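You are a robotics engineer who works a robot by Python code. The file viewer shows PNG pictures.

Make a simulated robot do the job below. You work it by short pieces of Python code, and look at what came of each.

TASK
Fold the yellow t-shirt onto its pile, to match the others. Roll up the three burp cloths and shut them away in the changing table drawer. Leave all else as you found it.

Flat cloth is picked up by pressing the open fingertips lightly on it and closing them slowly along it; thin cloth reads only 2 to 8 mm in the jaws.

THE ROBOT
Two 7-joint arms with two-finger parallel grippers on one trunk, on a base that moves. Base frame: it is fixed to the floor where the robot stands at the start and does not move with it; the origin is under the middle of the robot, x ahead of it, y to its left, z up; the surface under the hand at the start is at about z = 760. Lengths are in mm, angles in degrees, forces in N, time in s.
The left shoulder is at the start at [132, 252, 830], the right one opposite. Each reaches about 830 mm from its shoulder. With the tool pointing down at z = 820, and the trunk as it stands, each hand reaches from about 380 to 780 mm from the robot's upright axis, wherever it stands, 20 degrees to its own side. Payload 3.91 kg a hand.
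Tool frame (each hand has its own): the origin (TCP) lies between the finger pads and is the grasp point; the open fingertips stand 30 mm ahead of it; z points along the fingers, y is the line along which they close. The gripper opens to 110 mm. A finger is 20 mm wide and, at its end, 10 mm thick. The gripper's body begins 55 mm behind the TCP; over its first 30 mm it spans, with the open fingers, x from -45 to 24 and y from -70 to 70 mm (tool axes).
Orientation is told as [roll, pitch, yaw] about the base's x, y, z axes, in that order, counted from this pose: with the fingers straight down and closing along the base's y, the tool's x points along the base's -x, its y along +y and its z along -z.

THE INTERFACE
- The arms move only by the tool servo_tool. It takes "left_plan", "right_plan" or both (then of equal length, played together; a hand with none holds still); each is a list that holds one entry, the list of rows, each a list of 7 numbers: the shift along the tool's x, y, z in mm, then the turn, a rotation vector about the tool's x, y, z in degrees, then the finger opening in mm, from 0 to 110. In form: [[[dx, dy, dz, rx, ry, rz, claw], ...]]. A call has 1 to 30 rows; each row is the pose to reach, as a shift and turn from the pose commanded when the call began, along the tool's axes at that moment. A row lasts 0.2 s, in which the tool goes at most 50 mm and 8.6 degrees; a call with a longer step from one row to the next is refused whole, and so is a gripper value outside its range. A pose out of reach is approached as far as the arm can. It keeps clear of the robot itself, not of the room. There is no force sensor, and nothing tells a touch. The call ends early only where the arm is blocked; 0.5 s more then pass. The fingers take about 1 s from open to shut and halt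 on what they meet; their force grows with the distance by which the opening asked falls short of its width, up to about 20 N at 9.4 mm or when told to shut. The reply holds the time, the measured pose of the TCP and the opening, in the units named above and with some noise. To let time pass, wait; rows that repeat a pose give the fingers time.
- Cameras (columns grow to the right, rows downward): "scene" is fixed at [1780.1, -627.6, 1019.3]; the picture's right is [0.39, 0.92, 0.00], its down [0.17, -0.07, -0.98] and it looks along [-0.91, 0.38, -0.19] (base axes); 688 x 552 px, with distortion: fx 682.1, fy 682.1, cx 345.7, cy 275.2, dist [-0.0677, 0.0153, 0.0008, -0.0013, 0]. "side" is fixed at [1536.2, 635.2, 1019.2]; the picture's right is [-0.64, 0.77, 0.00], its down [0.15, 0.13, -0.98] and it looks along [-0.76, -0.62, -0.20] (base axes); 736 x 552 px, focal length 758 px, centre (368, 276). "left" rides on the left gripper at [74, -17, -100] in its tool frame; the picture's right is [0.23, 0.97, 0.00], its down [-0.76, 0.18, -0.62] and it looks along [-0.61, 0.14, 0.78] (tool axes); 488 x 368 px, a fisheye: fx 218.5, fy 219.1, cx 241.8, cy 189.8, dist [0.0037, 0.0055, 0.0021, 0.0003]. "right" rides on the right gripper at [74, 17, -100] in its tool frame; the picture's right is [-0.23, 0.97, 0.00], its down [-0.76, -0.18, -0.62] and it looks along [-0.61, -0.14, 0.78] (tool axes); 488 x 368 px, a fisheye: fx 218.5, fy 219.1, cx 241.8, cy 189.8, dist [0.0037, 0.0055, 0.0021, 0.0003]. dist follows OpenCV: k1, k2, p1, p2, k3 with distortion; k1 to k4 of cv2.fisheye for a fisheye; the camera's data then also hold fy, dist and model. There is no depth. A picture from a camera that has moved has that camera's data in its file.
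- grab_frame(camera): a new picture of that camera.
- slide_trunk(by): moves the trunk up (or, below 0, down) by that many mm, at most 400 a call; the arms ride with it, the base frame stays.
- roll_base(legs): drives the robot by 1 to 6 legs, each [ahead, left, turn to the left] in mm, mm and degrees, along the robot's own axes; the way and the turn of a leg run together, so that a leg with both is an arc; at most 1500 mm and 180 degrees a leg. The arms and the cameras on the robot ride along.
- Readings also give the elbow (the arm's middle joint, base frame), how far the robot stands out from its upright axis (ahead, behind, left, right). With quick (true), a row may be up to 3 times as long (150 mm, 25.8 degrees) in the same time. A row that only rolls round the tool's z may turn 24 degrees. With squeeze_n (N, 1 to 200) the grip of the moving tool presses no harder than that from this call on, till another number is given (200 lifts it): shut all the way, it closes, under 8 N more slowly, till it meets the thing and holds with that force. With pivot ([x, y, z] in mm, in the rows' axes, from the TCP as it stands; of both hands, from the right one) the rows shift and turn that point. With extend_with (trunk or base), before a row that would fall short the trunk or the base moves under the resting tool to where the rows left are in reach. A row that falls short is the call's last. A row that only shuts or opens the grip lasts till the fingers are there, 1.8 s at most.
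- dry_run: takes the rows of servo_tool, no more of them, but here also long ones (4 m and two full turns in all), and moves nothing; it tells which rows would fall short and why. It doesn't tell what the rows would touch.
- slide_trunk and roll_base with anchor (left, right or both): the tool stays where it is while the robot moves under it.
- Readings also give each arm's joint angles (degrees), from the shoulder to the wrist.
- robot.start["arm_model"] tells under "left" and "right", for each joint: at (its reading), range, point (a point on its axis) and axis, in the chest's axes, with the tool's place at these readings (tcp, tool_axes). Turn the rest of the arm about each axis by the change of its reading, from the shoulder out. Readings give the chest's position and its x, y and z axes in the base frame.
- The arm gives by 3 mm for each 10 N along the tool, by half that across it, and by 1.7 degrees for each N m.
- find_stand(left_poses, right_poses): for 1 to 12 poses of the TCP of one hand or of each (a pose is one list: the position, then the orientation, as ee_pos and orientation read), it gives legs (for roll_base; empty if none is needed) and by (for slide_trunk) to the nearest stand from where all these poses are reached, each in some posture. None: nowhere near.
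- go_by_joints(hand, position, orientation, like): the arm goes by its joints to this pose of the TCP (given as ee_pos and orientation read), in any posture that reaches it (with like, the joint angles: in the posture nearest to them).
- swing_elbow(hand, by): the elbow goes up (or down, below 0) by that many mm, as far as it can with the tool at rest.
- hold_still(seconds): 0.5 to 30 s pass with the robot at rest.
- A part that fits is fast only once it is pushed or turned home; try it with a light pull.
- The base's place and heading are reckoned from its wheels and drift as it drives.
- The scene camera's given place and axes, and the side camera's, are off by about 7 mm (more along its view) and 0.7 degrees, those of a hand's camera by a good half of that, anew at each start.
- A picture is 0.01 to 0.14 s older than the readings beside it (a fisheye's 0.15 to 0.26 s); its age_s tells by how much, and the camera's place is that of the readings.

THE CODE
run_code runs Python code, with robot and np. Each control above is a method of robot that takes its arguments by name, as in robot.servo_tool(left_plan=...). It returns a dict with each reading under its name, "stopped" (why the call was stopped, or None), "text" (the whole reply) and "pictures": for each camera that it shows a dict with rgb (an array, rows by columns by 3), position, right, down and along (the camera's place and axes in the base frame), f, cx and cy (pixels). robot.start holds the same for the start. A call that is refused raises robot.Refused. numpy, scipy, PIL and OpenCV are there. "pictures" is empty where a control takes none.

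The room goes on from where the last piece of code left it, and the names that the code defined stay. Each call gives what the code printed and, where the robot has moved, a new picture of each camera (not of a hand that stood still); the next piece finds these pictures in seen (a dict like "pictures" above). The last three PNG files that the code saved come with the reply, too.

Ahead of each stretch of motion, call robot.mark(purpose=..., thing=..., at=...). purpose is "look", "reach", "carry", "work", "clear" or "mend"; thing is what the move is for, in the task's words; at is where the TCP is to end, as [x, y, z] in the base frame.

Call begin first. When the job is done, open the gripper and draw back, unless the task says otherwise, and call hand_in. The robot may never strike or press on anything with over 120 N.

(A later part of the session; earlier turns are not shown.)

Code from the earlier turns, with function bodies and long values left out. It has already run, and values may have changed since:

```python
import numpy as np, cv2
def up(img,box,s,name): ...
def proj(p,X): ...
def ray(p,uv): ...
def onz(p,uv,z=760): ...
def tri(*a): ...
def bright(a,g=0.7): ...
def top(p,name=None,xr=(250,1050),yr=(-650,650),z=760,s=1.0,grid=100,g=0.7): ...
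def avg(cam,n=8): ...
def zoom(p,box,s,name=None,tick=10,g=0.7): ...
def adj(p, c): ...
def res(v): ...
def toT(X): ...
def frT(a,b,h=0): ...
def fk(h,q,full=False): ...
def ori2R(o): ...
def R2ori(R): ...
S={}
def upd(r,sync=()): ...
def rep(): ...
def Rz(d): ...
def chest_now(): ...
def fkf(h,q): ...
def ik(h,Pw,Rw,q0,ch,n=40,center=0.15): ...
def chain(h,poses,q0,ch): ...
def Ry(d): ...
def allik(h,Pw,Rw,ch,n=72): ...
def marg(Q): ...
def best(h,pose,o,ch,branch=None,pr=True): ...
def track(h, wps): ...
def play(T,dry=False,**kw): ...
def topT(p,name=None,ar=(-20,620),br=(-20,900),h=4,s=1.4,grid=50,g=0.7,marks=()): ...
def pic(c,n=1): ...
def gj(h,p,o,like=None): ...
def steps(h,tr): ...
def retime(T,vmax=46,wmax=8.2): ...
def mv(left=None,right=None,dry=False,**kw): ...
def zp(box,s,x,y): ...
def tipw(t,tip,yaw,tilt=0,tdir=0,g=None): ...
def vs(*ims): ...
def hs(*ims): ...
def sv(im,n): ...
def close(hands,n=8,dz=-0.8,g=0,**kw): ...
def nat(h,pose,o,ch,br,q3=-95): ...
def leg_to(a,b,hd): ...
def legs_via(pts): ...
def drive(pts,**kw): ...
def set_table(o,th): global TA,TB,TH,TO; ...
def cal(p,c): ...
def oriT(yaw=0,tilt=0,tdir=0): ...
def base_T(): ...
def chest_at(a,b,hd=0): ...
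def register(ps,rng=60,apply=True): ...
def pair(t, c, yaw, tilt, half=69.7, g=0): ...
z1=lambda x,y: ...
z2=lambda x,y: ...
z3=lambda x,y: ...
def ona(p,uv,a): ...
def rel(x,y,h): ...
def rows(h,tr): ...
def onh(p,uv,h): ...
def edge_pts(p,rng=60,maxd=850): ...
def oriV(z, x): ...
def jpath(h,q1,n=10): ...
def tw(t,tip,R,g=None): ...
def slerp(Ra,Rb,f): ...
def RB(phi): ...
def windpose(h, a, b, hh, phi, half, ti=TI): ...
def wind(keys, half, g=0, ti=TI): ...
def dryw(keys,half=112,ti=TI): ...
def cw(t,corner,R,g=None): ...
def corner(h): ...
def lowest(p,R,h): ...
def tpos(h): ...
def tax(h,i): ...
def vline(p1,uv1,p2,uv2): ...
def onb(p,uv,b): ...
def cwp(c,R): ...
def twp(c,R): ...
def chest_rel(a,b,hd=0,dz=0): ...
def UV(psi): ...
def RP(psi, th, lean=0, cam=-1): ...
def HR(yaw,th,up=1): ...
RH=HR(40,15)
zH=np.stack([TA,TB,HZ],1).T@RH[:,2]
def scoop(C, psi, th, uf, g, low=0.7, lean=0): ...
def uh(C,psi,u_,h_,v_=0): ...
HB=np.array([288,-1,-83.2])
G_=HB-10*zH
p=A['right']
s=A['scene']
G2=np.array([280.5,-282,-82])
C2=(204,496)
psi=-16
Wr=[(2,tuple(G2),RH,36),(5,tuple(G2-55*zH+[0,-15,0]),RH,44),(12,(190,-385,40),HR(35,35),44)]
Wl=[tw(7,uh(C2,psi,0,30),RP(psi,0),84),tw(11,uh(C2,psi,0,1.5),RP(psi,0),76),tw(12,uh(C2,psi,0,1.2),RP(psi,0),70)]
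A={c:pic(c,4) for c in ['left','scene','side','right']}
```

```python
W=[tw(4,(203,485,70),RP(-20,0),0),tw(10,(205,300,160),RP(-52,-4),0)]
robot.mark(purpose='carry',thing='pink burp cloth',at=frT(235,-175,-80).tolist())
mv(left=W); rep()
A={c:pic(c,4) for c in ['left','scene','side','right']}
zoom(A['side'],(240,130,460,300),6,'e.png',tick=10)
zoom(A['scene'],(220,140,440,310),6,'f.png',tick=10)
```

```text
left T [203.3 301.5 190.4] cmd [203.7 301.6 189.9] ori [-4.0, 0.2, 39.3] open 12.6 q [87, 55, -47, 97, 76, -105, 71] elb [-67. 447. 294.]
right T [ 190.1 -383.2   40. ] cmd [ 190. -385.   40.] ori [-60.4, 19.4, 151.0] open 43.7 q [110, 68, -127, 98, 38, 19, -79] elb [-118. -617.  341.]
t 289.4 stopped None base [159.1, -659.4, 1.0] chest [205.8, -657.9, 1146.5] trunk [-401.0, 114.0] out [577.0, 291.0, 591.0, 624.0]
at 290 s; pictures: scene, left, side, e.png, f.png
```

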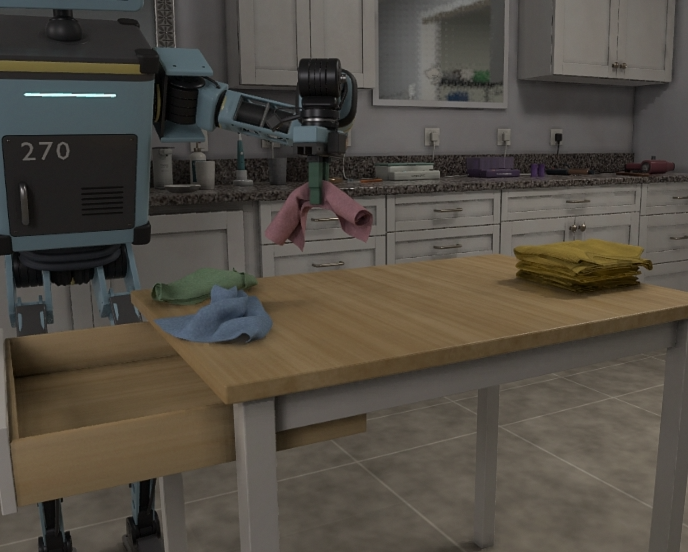

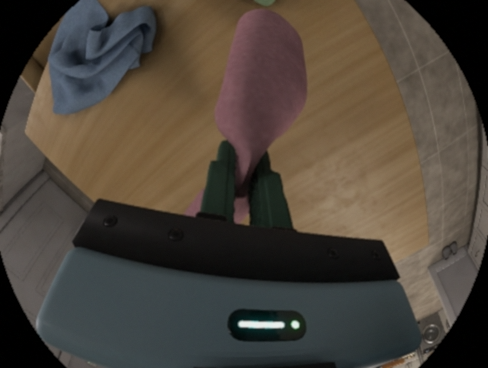

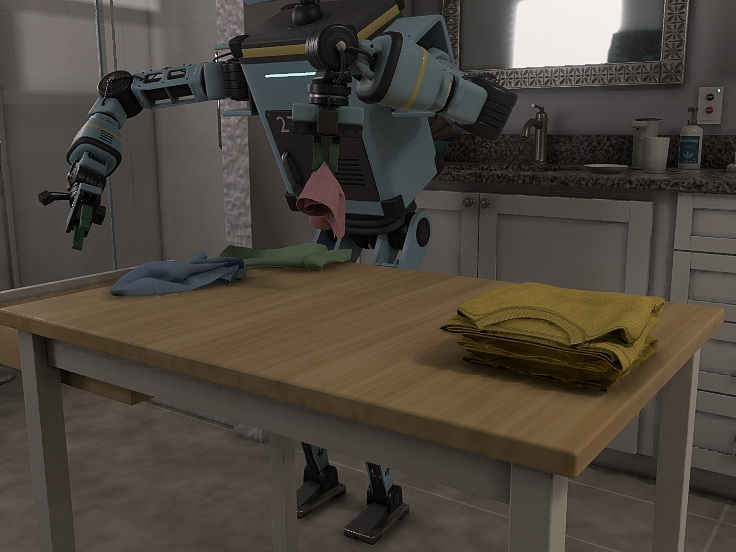

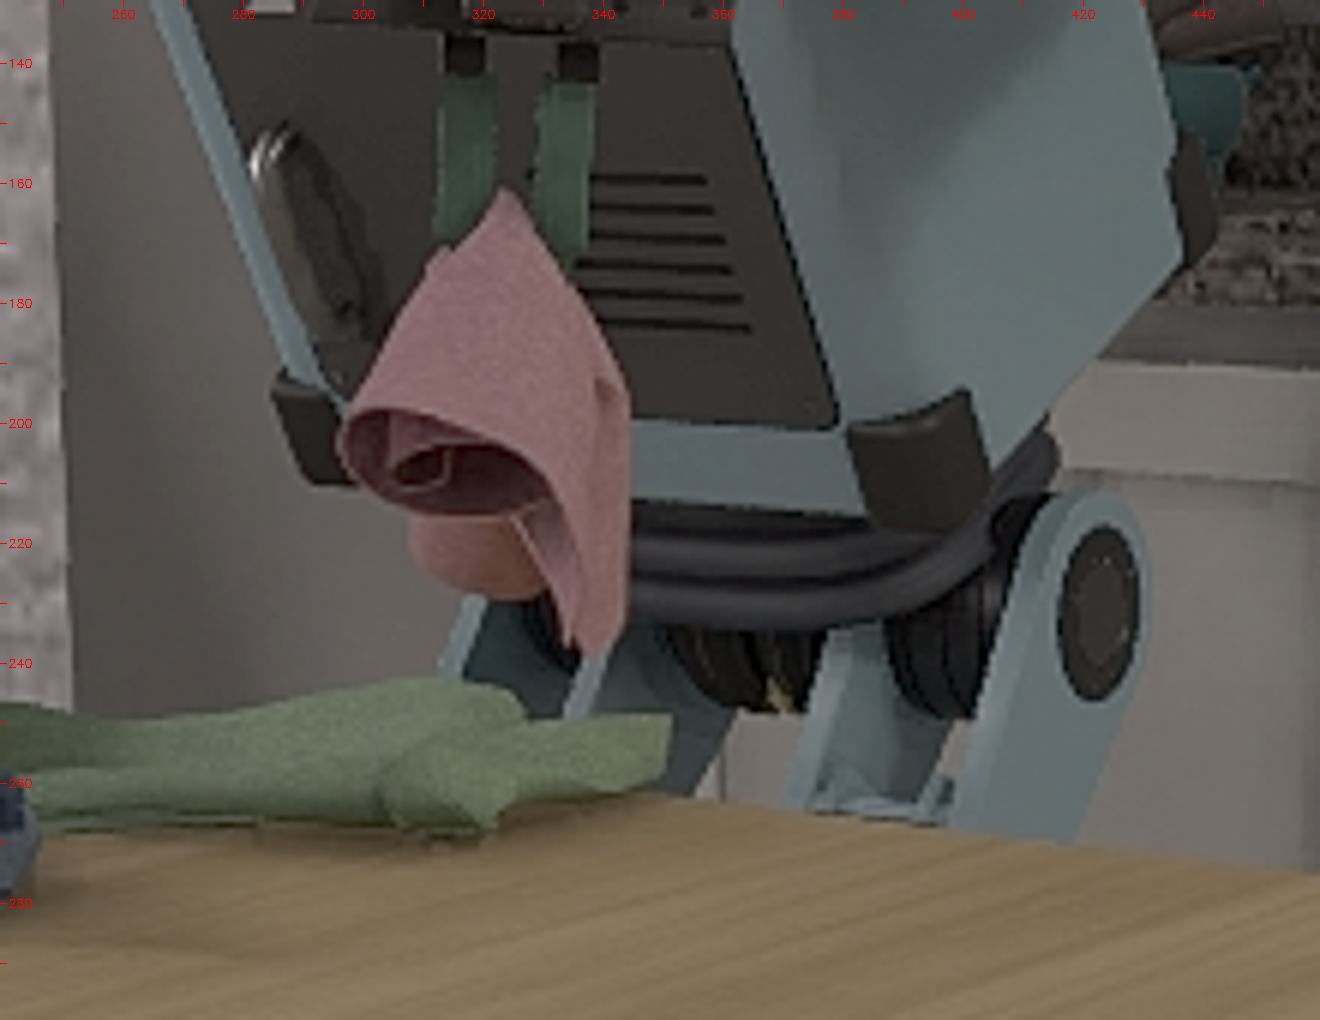

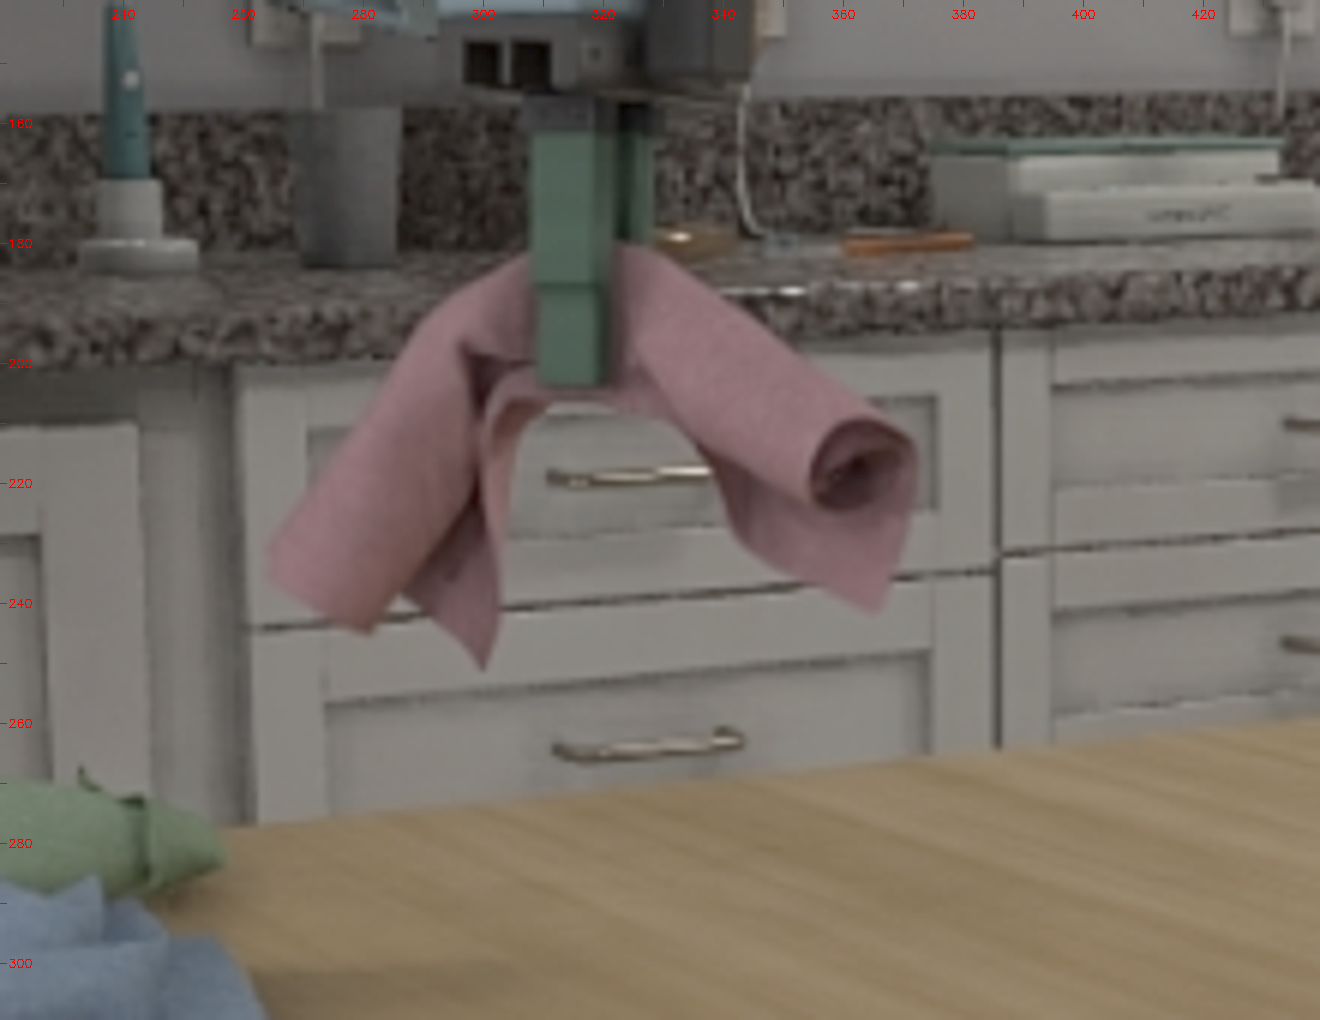

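```python
W=[tw(5,(200,120,168),RP(-25,-4),0),tw(11,(188,-90,155),RP(0,-2,-6),0),tw(16,(184,-120,40),RP(0,0,-4),0)]
W2=[tw(2,(181,-118,-10),RP(0,0,-3),0),tw(5,(165,-98,-58),RP(0,0,-2),0),tw(8,(143,-84,-90),RP(0,0),0),tw(11,(132,-80,-110),RP(0,0),0)]
r=mv(left=W+[(16+w[0],)+w[1:] for w in W2],dry=True)
if 'every row' in r['text']:
    mv(left=W); rep()
    A={c:pic(c,4) for c in ['left','scene','side','right']}
    zoom(A['scene'],(0,220,260,440),5,'f.png',tick=10)
```

```text
left rows 27 max step 42.3 mm 5.8 deg
every row is in reach
left T [ 183.5 -118.4   69.9] cmd [ 184.  -117.9   69.9] ori [-0.1, 4.0, 90.9] open 6.7 q [92, 2, -76, 75, 64, -91, 159] elb [ 45. 168. 245.]
right T [ 189.7 -383.    41. ] cmd [ 190. -385.   40.] ori [-60.4, 19.3, 151.1] open 43.7 q [110, 68, -127, 98, 38, 19, -79] elb [-118. -617.  341.]
t 294.2 stopped None base [159.1, -659.4, 1.0] chest [205.6, -657.9, 1147.0] trunk [-401.0, 114.0] out [563.0, 291.0, 314.0, 624.0]
at 295 s; pictures: scene, left, side, f.png
```

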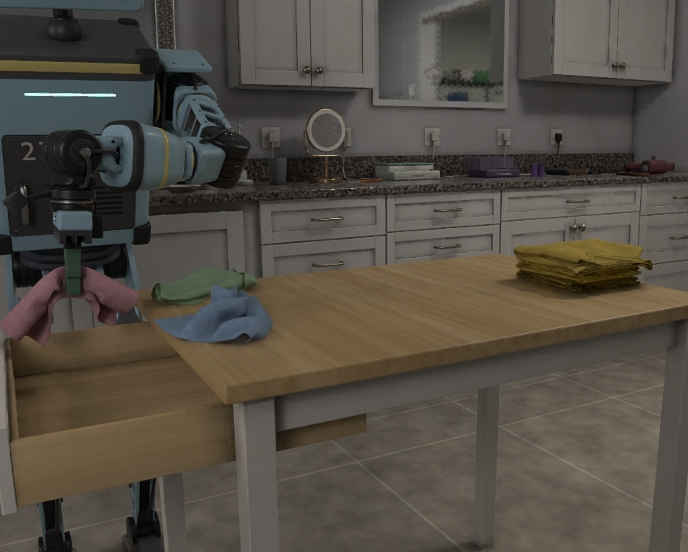

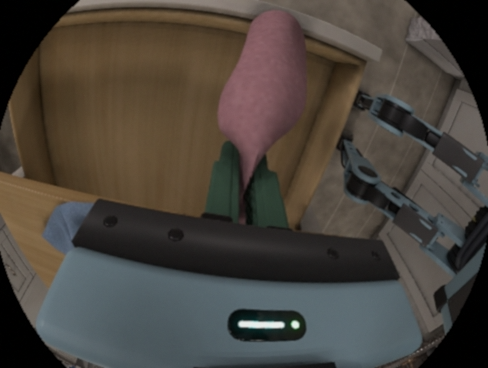

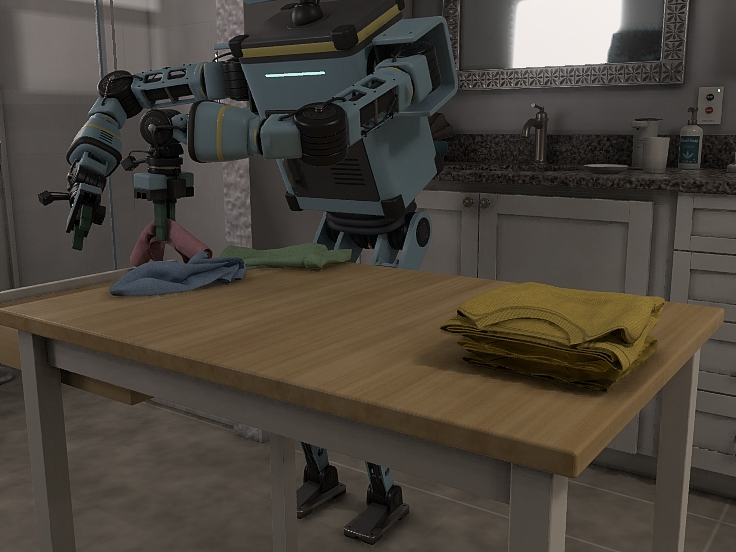

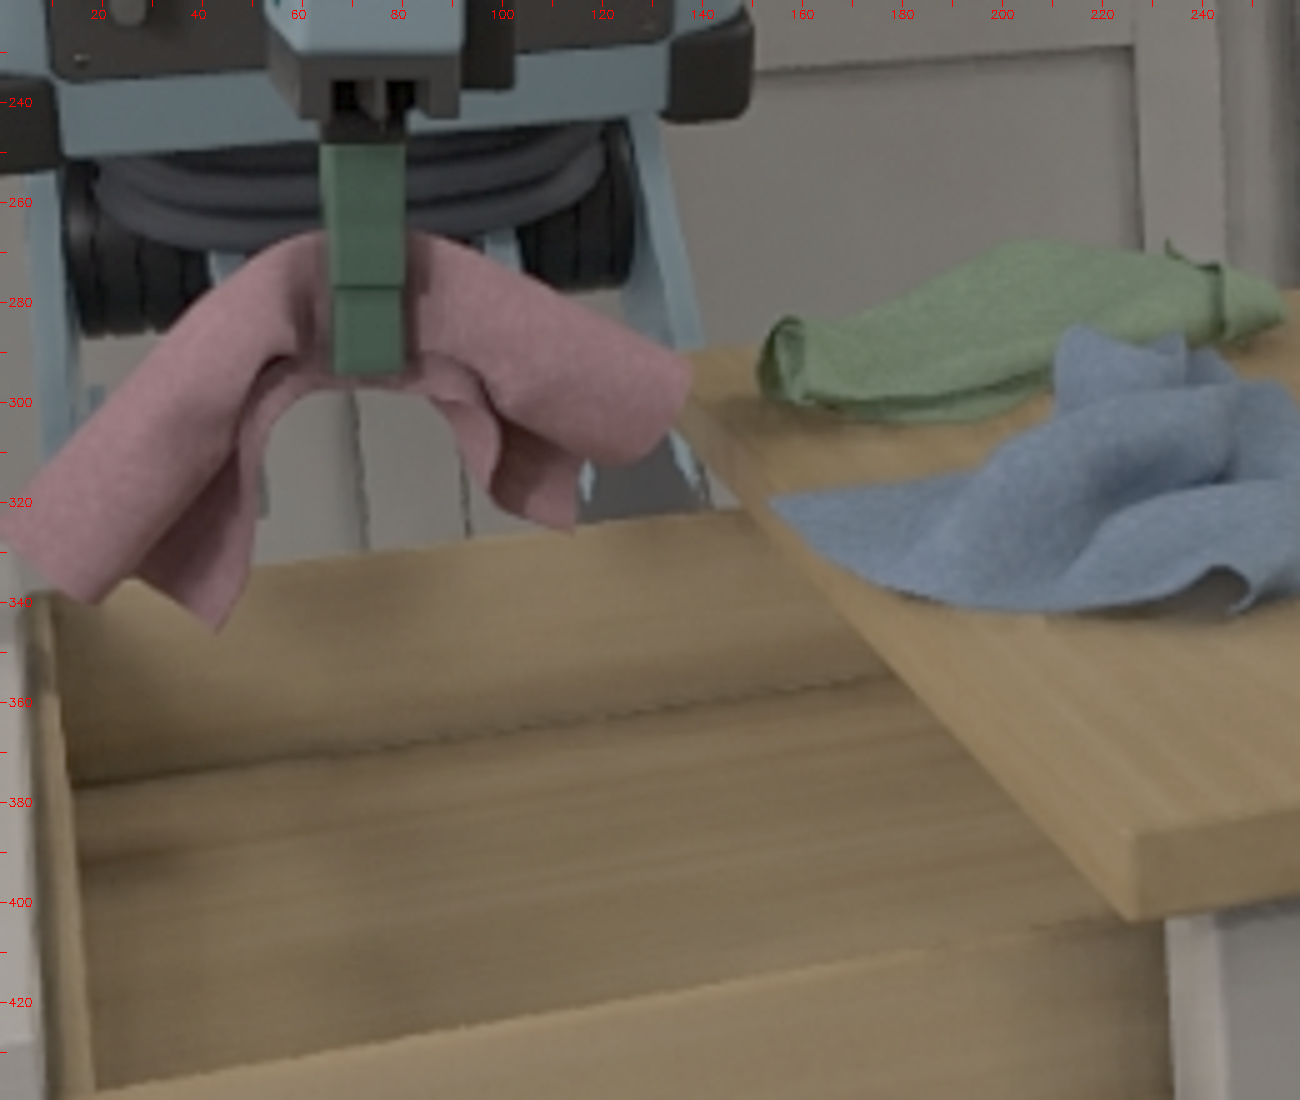

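```python
s=A['scene']
for uv in [(0.5,324),(19,340),(43,346),(138,295),(128,311),(114,326)]: print(uv,ona(s,uv,180).round())
print(proj(s,frT(184,-120,40)))
print(tri((s,(0.5,324)),(A['left'],(276,11))), toT(tri((s,(0.5,324)),(A['left'],(276,11)))[0]))
zoom(A['left'],(150,0,400,150),5,'a.png',tick=10)
```

```text
(0.5, 324) [ 180. -226.    4.]
(19, 340) [ 180. -203.  -24.]
(43, 346) [ 180. -169.  -39.]
(138, 295) [180. -17.  26.]
(128, 311) [180. -35.   1.]
(114, 326) [180. -59. -21.]
[ 71.4 294. ]
(array([ 665.4, -812.4,  763.8]), [1.0, 1.0]) [ 179.3 -227.     4.3]
at 295 s; pictures: a.png
```

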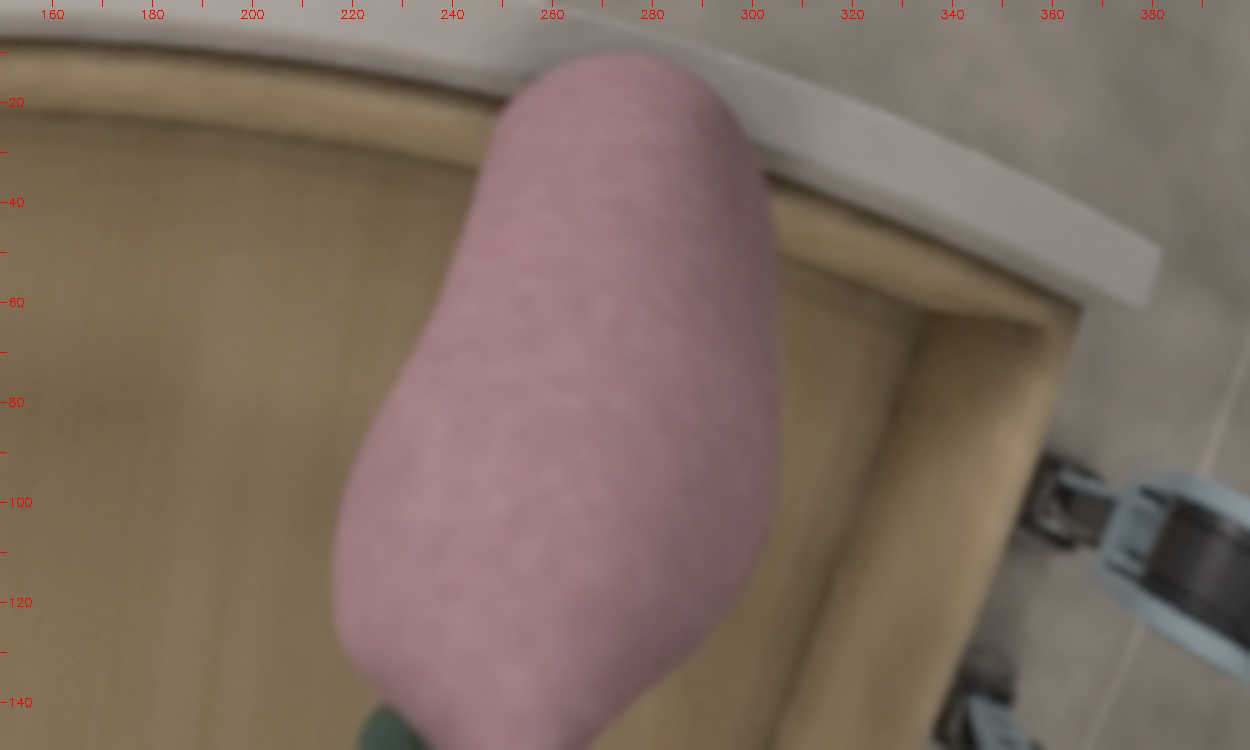

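```python
W2=[tw(2,(184,-108,16),RP(0,0,-3),0),tw(4,(185,-104,-12),RP(0,0,-2),0),tw(6,(181,-91,-37),RP(0,0,0),0),tw(9,(163,-80,-64),RP(0,3,0),0),tw(12,(143,-76,-91),RP(0,6),0),tw(15,(130,-78,-109),RP(0,8),0)]
r=mv(left=W2,dry=True)
if 'every row' in r['text']:
    robot.mark(purpose='carry',thing='pink burp cloth',at=frT(*W2[-1][1]).tolist())
    mv(left=W2); rep()
    A={c:pic(c,4) for c in ['left','scene','side','right']}
    zoom(A['scene'],(0,280,260,460),5,'f.png',tick=10)
```

```text
left rows 15 max step 14.8 mm 1.1 deg
every row is in reach
left T [134.1 -78.1 -79.4] cmd [134.2 -78.  -79.3] ori [8.1, -0.2, 91.1] open 6.7 q [80, 4, -82, 68, 61, -84, 154] elb [  8. 180. 178.]
right T [ 189.6 -383.    40.9] cmd [ 190. -385.   40.] ori [-60.4, 19.3, 151.0] open 43.7 q [110, 68, -128, 98, 37, 19, -79] elb [-118. -617.  341.]
t 298.3 stopped None base [159.2, -659.4, 1.0] chest [205.9, -657.9, 1146.0] trunk [-401.0, 114.0] out [540.0, 291.0, 316.0, 625.0]
at 298 s; pictures: scene, left, side, f.png
```

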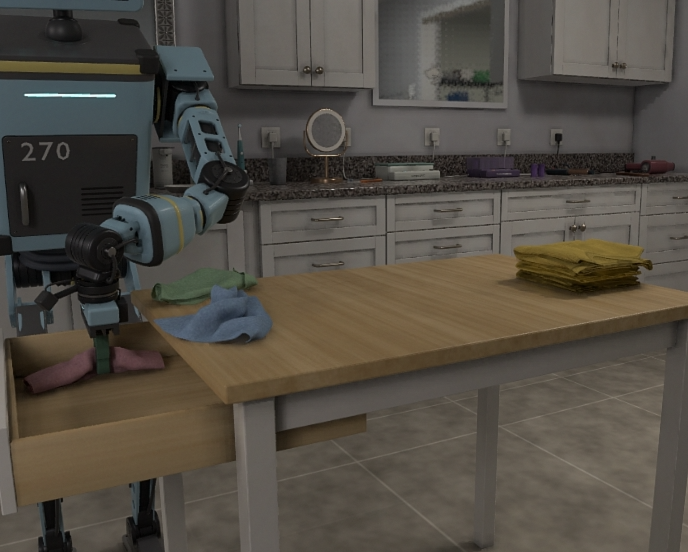

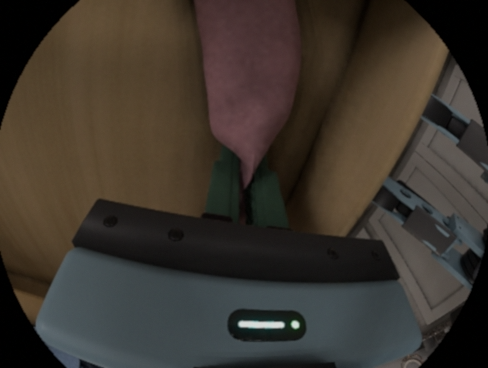

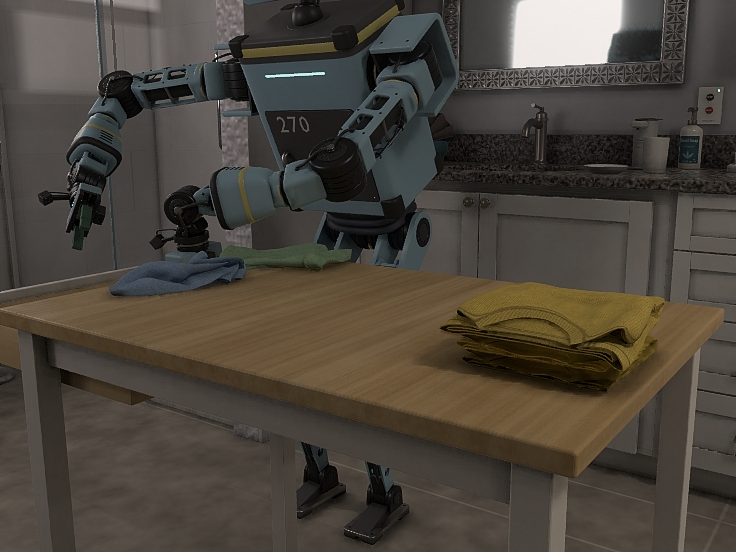

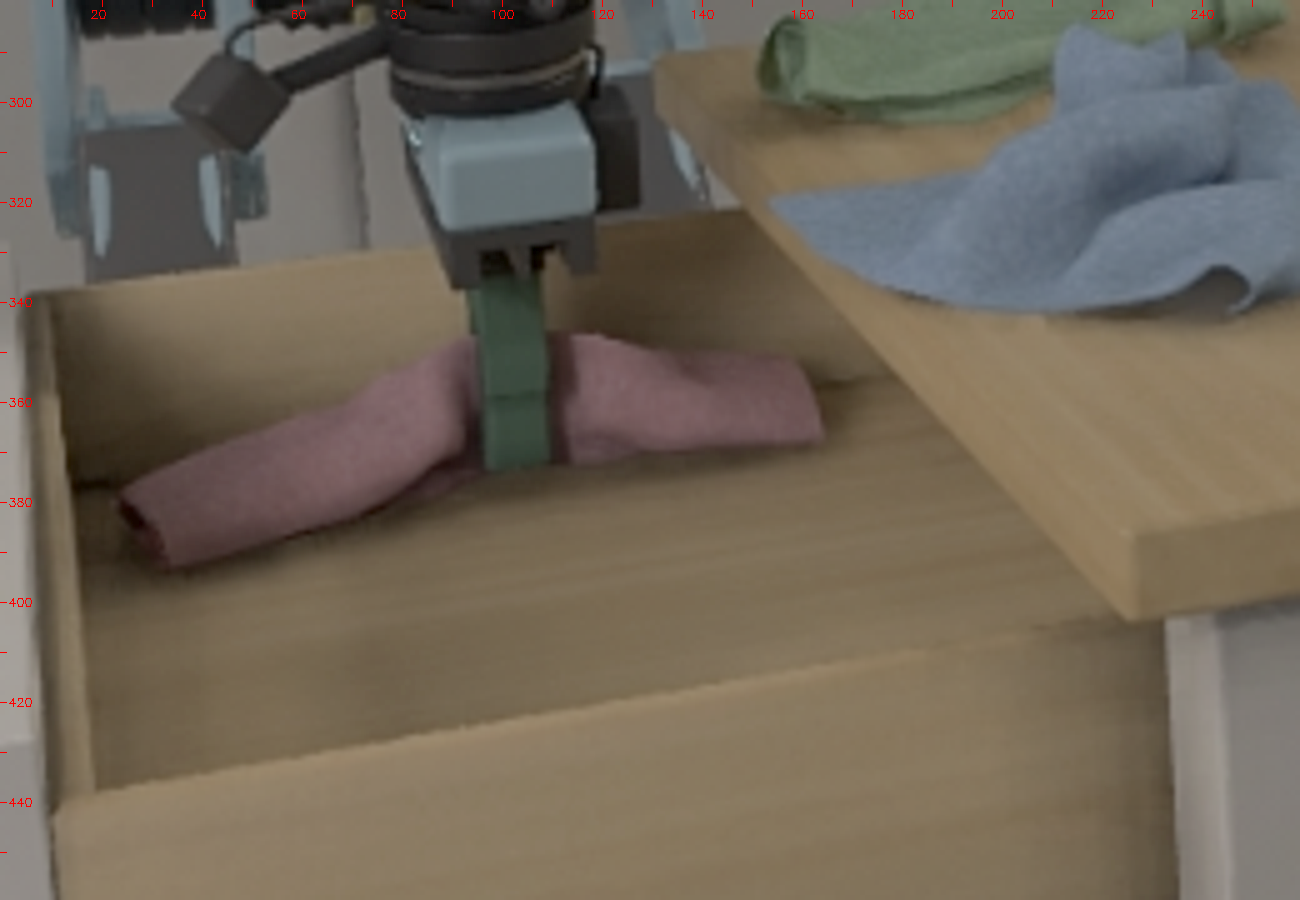

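```python
W=[tw(2,(133,-78,-109),RP(0,6),52),tw(5,(137,-80,-50),RP(0,2),56),tw(9,(150,-40,70),RP(0,-3,-8),50),tw(14,(160,130,150),RP(0,-5,-22),42)]
robot.mark(purpose='clear',thing='pink burp cloth',at=frT(*W[-1][1]).tolist())
r=mv(left=W,dry=True)
if 'every row' in r['text']:
    mv(left=W,squeeze_n=200); rep()
    A={c:pic(c,5) for c in ['left','scene','side','right']}
    zoom(A['scene'],(0,250,280,430),5,'f.png',tick=10)
    zoom(A['left'],(100,0,400,230),5,'a.png',tick=10)
```

```text
left rows 15 max step 43.1 mm 3.0 deg
every row is in reach
left T [156.1 141.6 177.9] cmd [157.6 141.2 177.7] ori [-5.4, 21.8, 88.8] open 41.4 q [85, 52, -54, 114, 85, -86, 143] elb [-57. 434. 272.]
right T [ 189.5 -382.9   40.8] cmd [ 190. -385.   40.] ori [-60.4, 19.3, 151.1] open 43.7 q [110, 68, -127, 98, 38, 19, -79] elb [-118. -617.  341.]
t 301.6 stopped None base [159.1, -659.4, 1.0] chest [205.6, -657.8, 1146.9] trunk [-401.0, 114.0] out [540.0, 291.0, 577.0, 624.0]
at 302 s; pictures: scene, left, side, f.png, a.png
```

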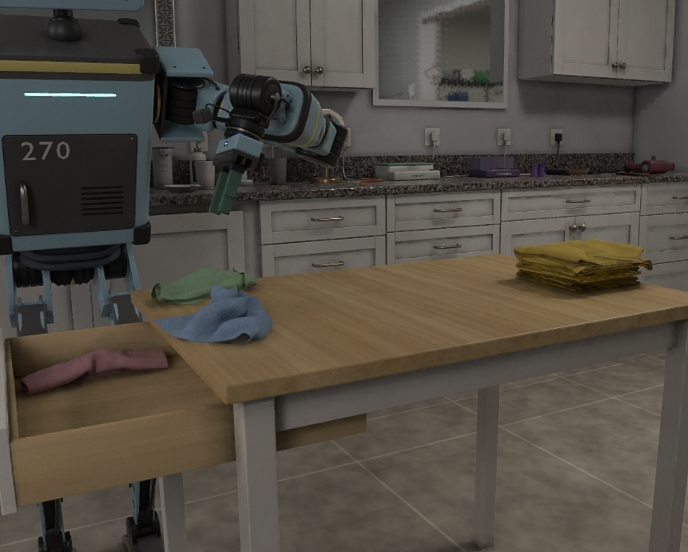

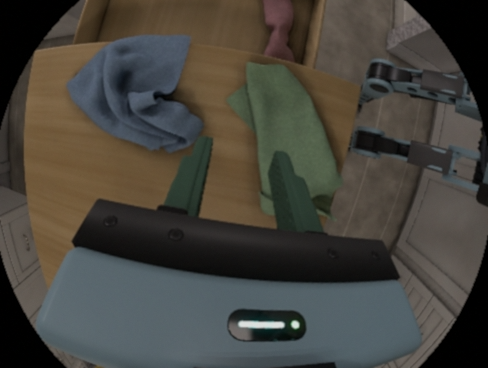

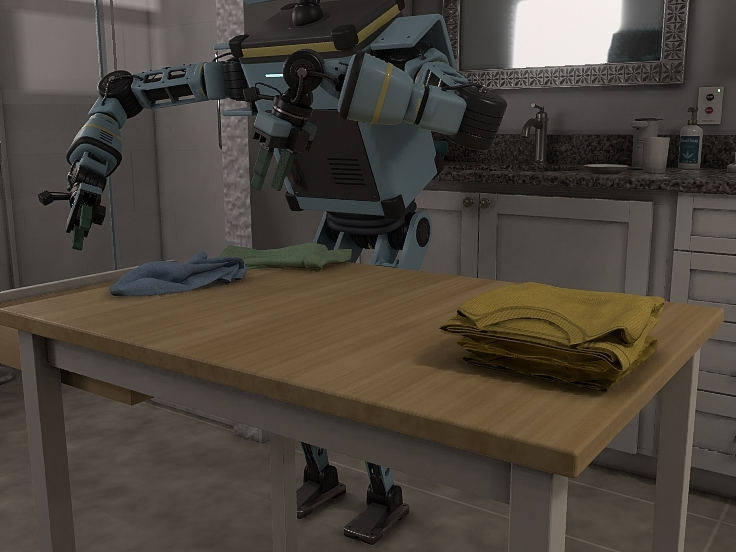

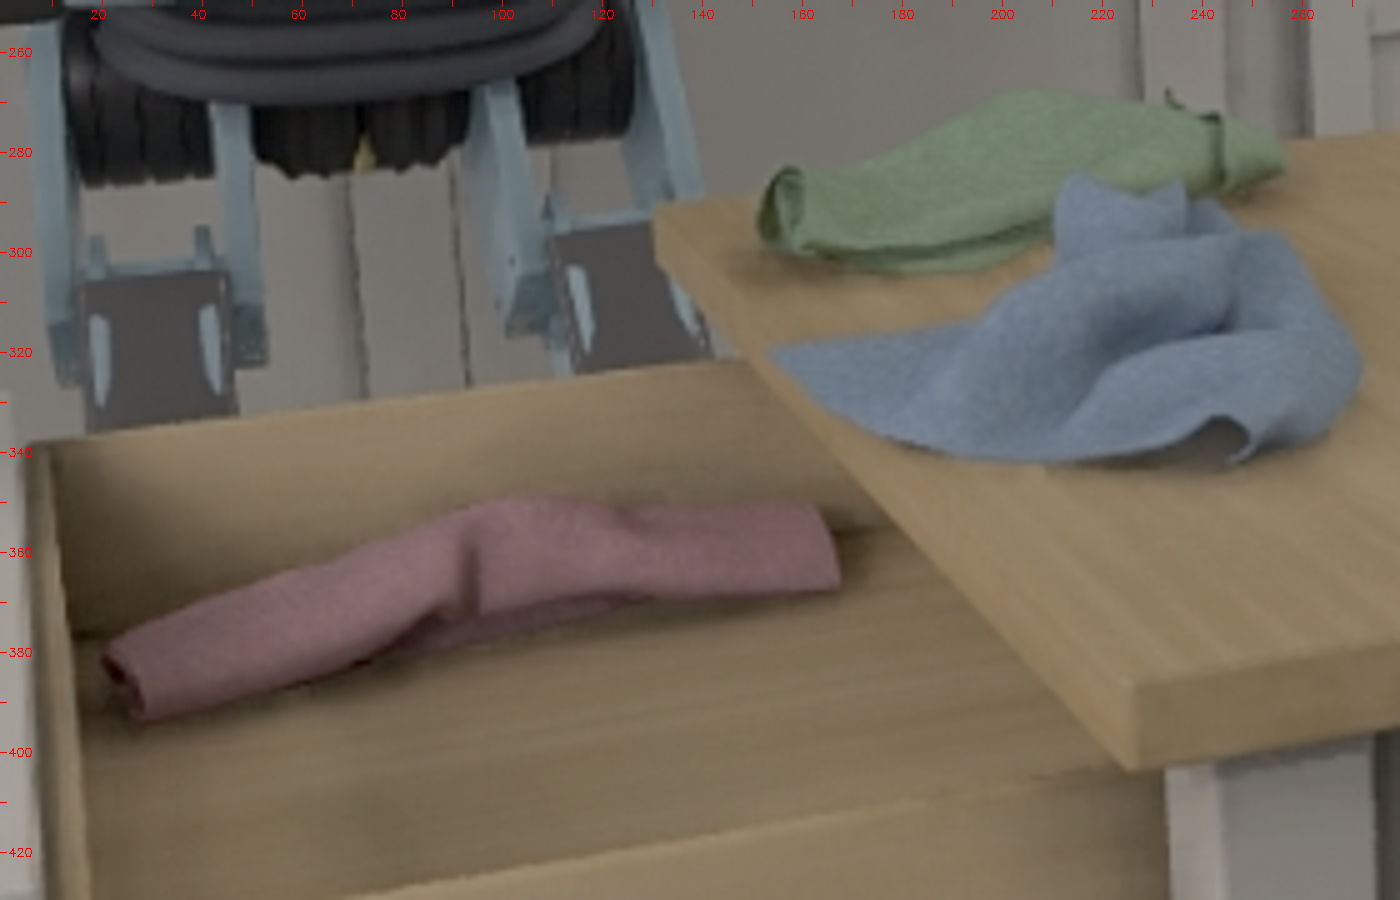

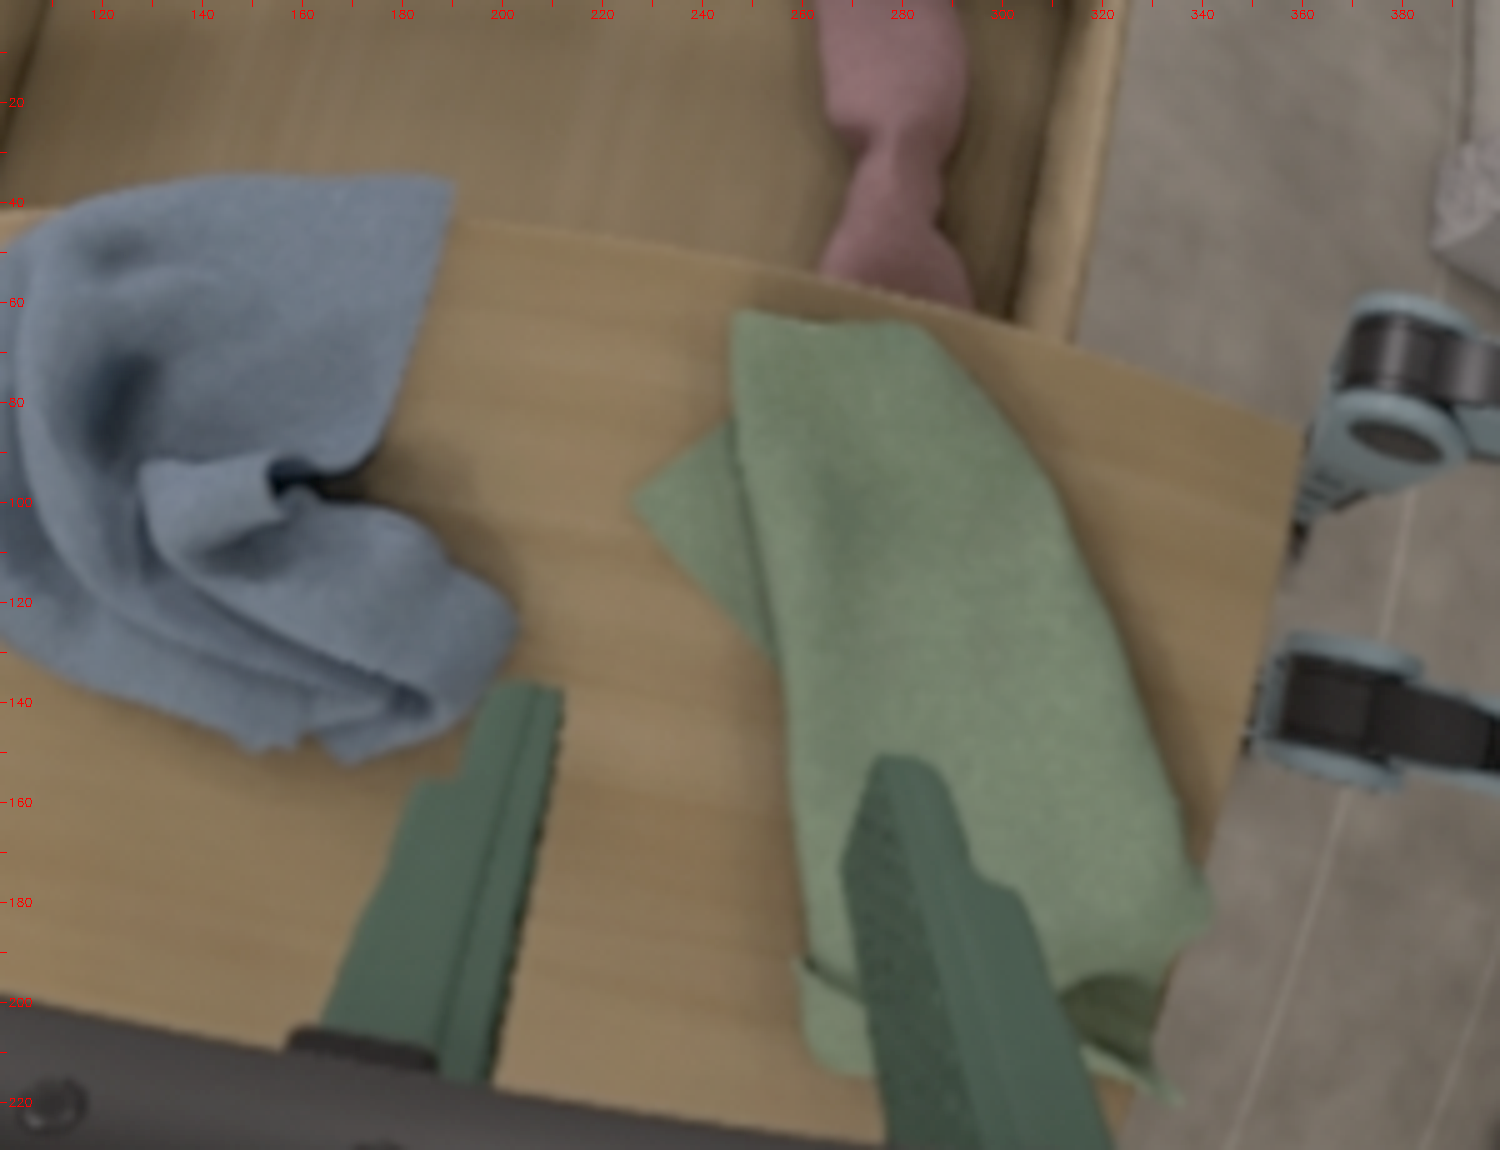

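```python
RK=HR(8,32)
W=[(10,(112,-95,72),RK,40)]
r=mv(right=W,dry=True)
if 'every row' in r['text']:
    robot.mark(purpose='reach',thing='green burp cloth',at=frT(*W[-1][1]).tolist())
    mv(right=W); rep()
    A={c:pic(c,6) for c in ['left','scene','side','right']}
    im=zoom(A['right'],(100,60,340,260),6,tick=10); sv(im,'a.png')
```

```text
right rows 10 max step 39.2 mm 3.2 deg
every row is in reach
left T [156.3 141.2 177.6] cmd [157.6 141.2 177.7] ori [-5.3, 21.6, 89.0] open 41.4 q [85, 52, -54, 113, 85, -86, 144] elb [-59. 435. 271.]
right T [111.  -92.7  71. ] cmd [112. -95.  72.] ori [-58.5, 4.7, 174.2] open 39.5 q [112, 38, -123, 112, 38, -1, -62] elb [  15. -503.  335.]
t 304.0 stopped None base [159.2, -659.4, 1.0] chest [205.7, -657.8, 1146.9] trunk [-401.0, 114.0] out [532.0, 291.0, 576.0, 514.0]
at 304 s; pictures: scene, right, side, a.png
```

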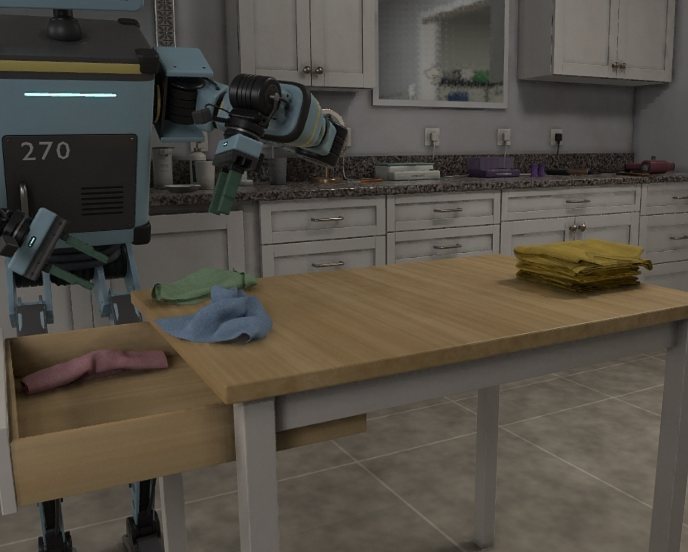

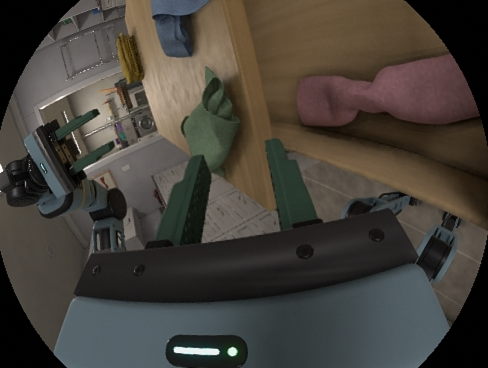

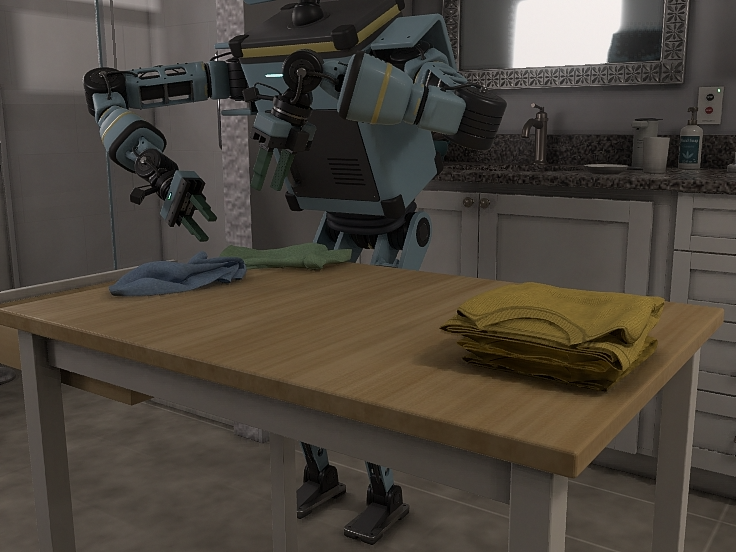

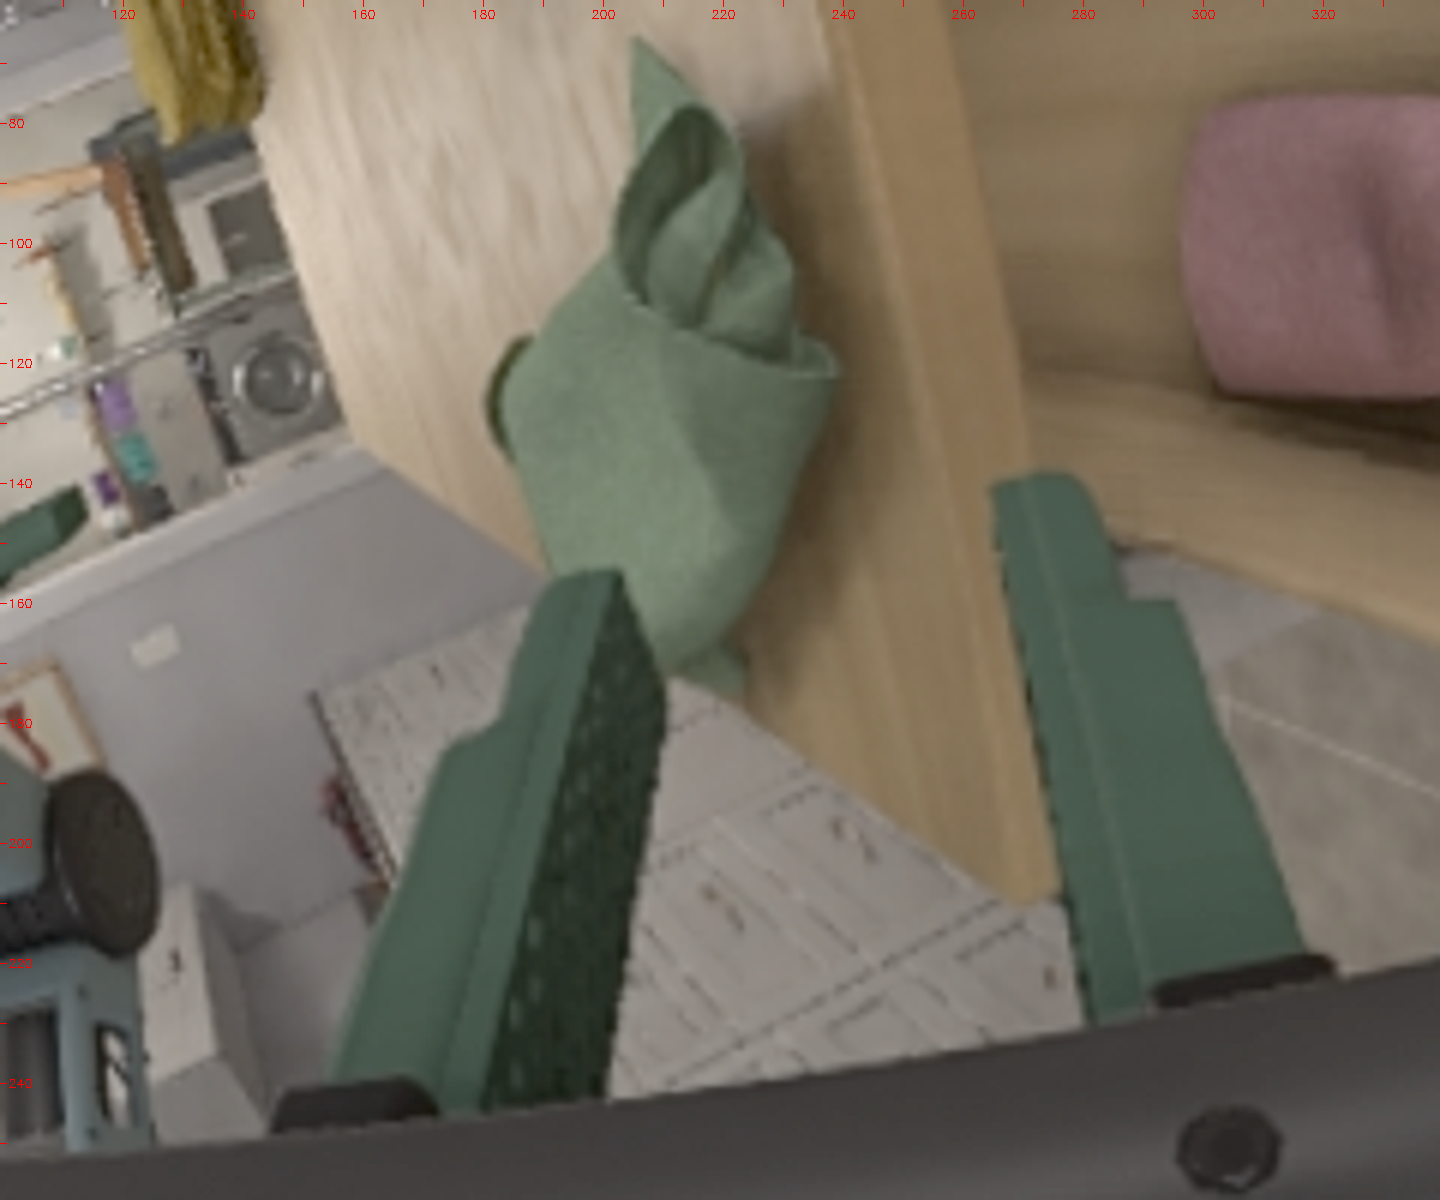

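```python
t=tri((A['left'],(226.5,100)),(A['right'],(205.3,65))); print(toT(t[0]).round(1),t[1])
topT(A['left'],'a.png',ar=(60,280),br=(-20,200),h=3,s=6,grid=10,g=0.7)
A['right'].keys()
```

```text
[190.4  77.    5.1] [1.8, 1.8]
at 304 s; pictures: a.png
```

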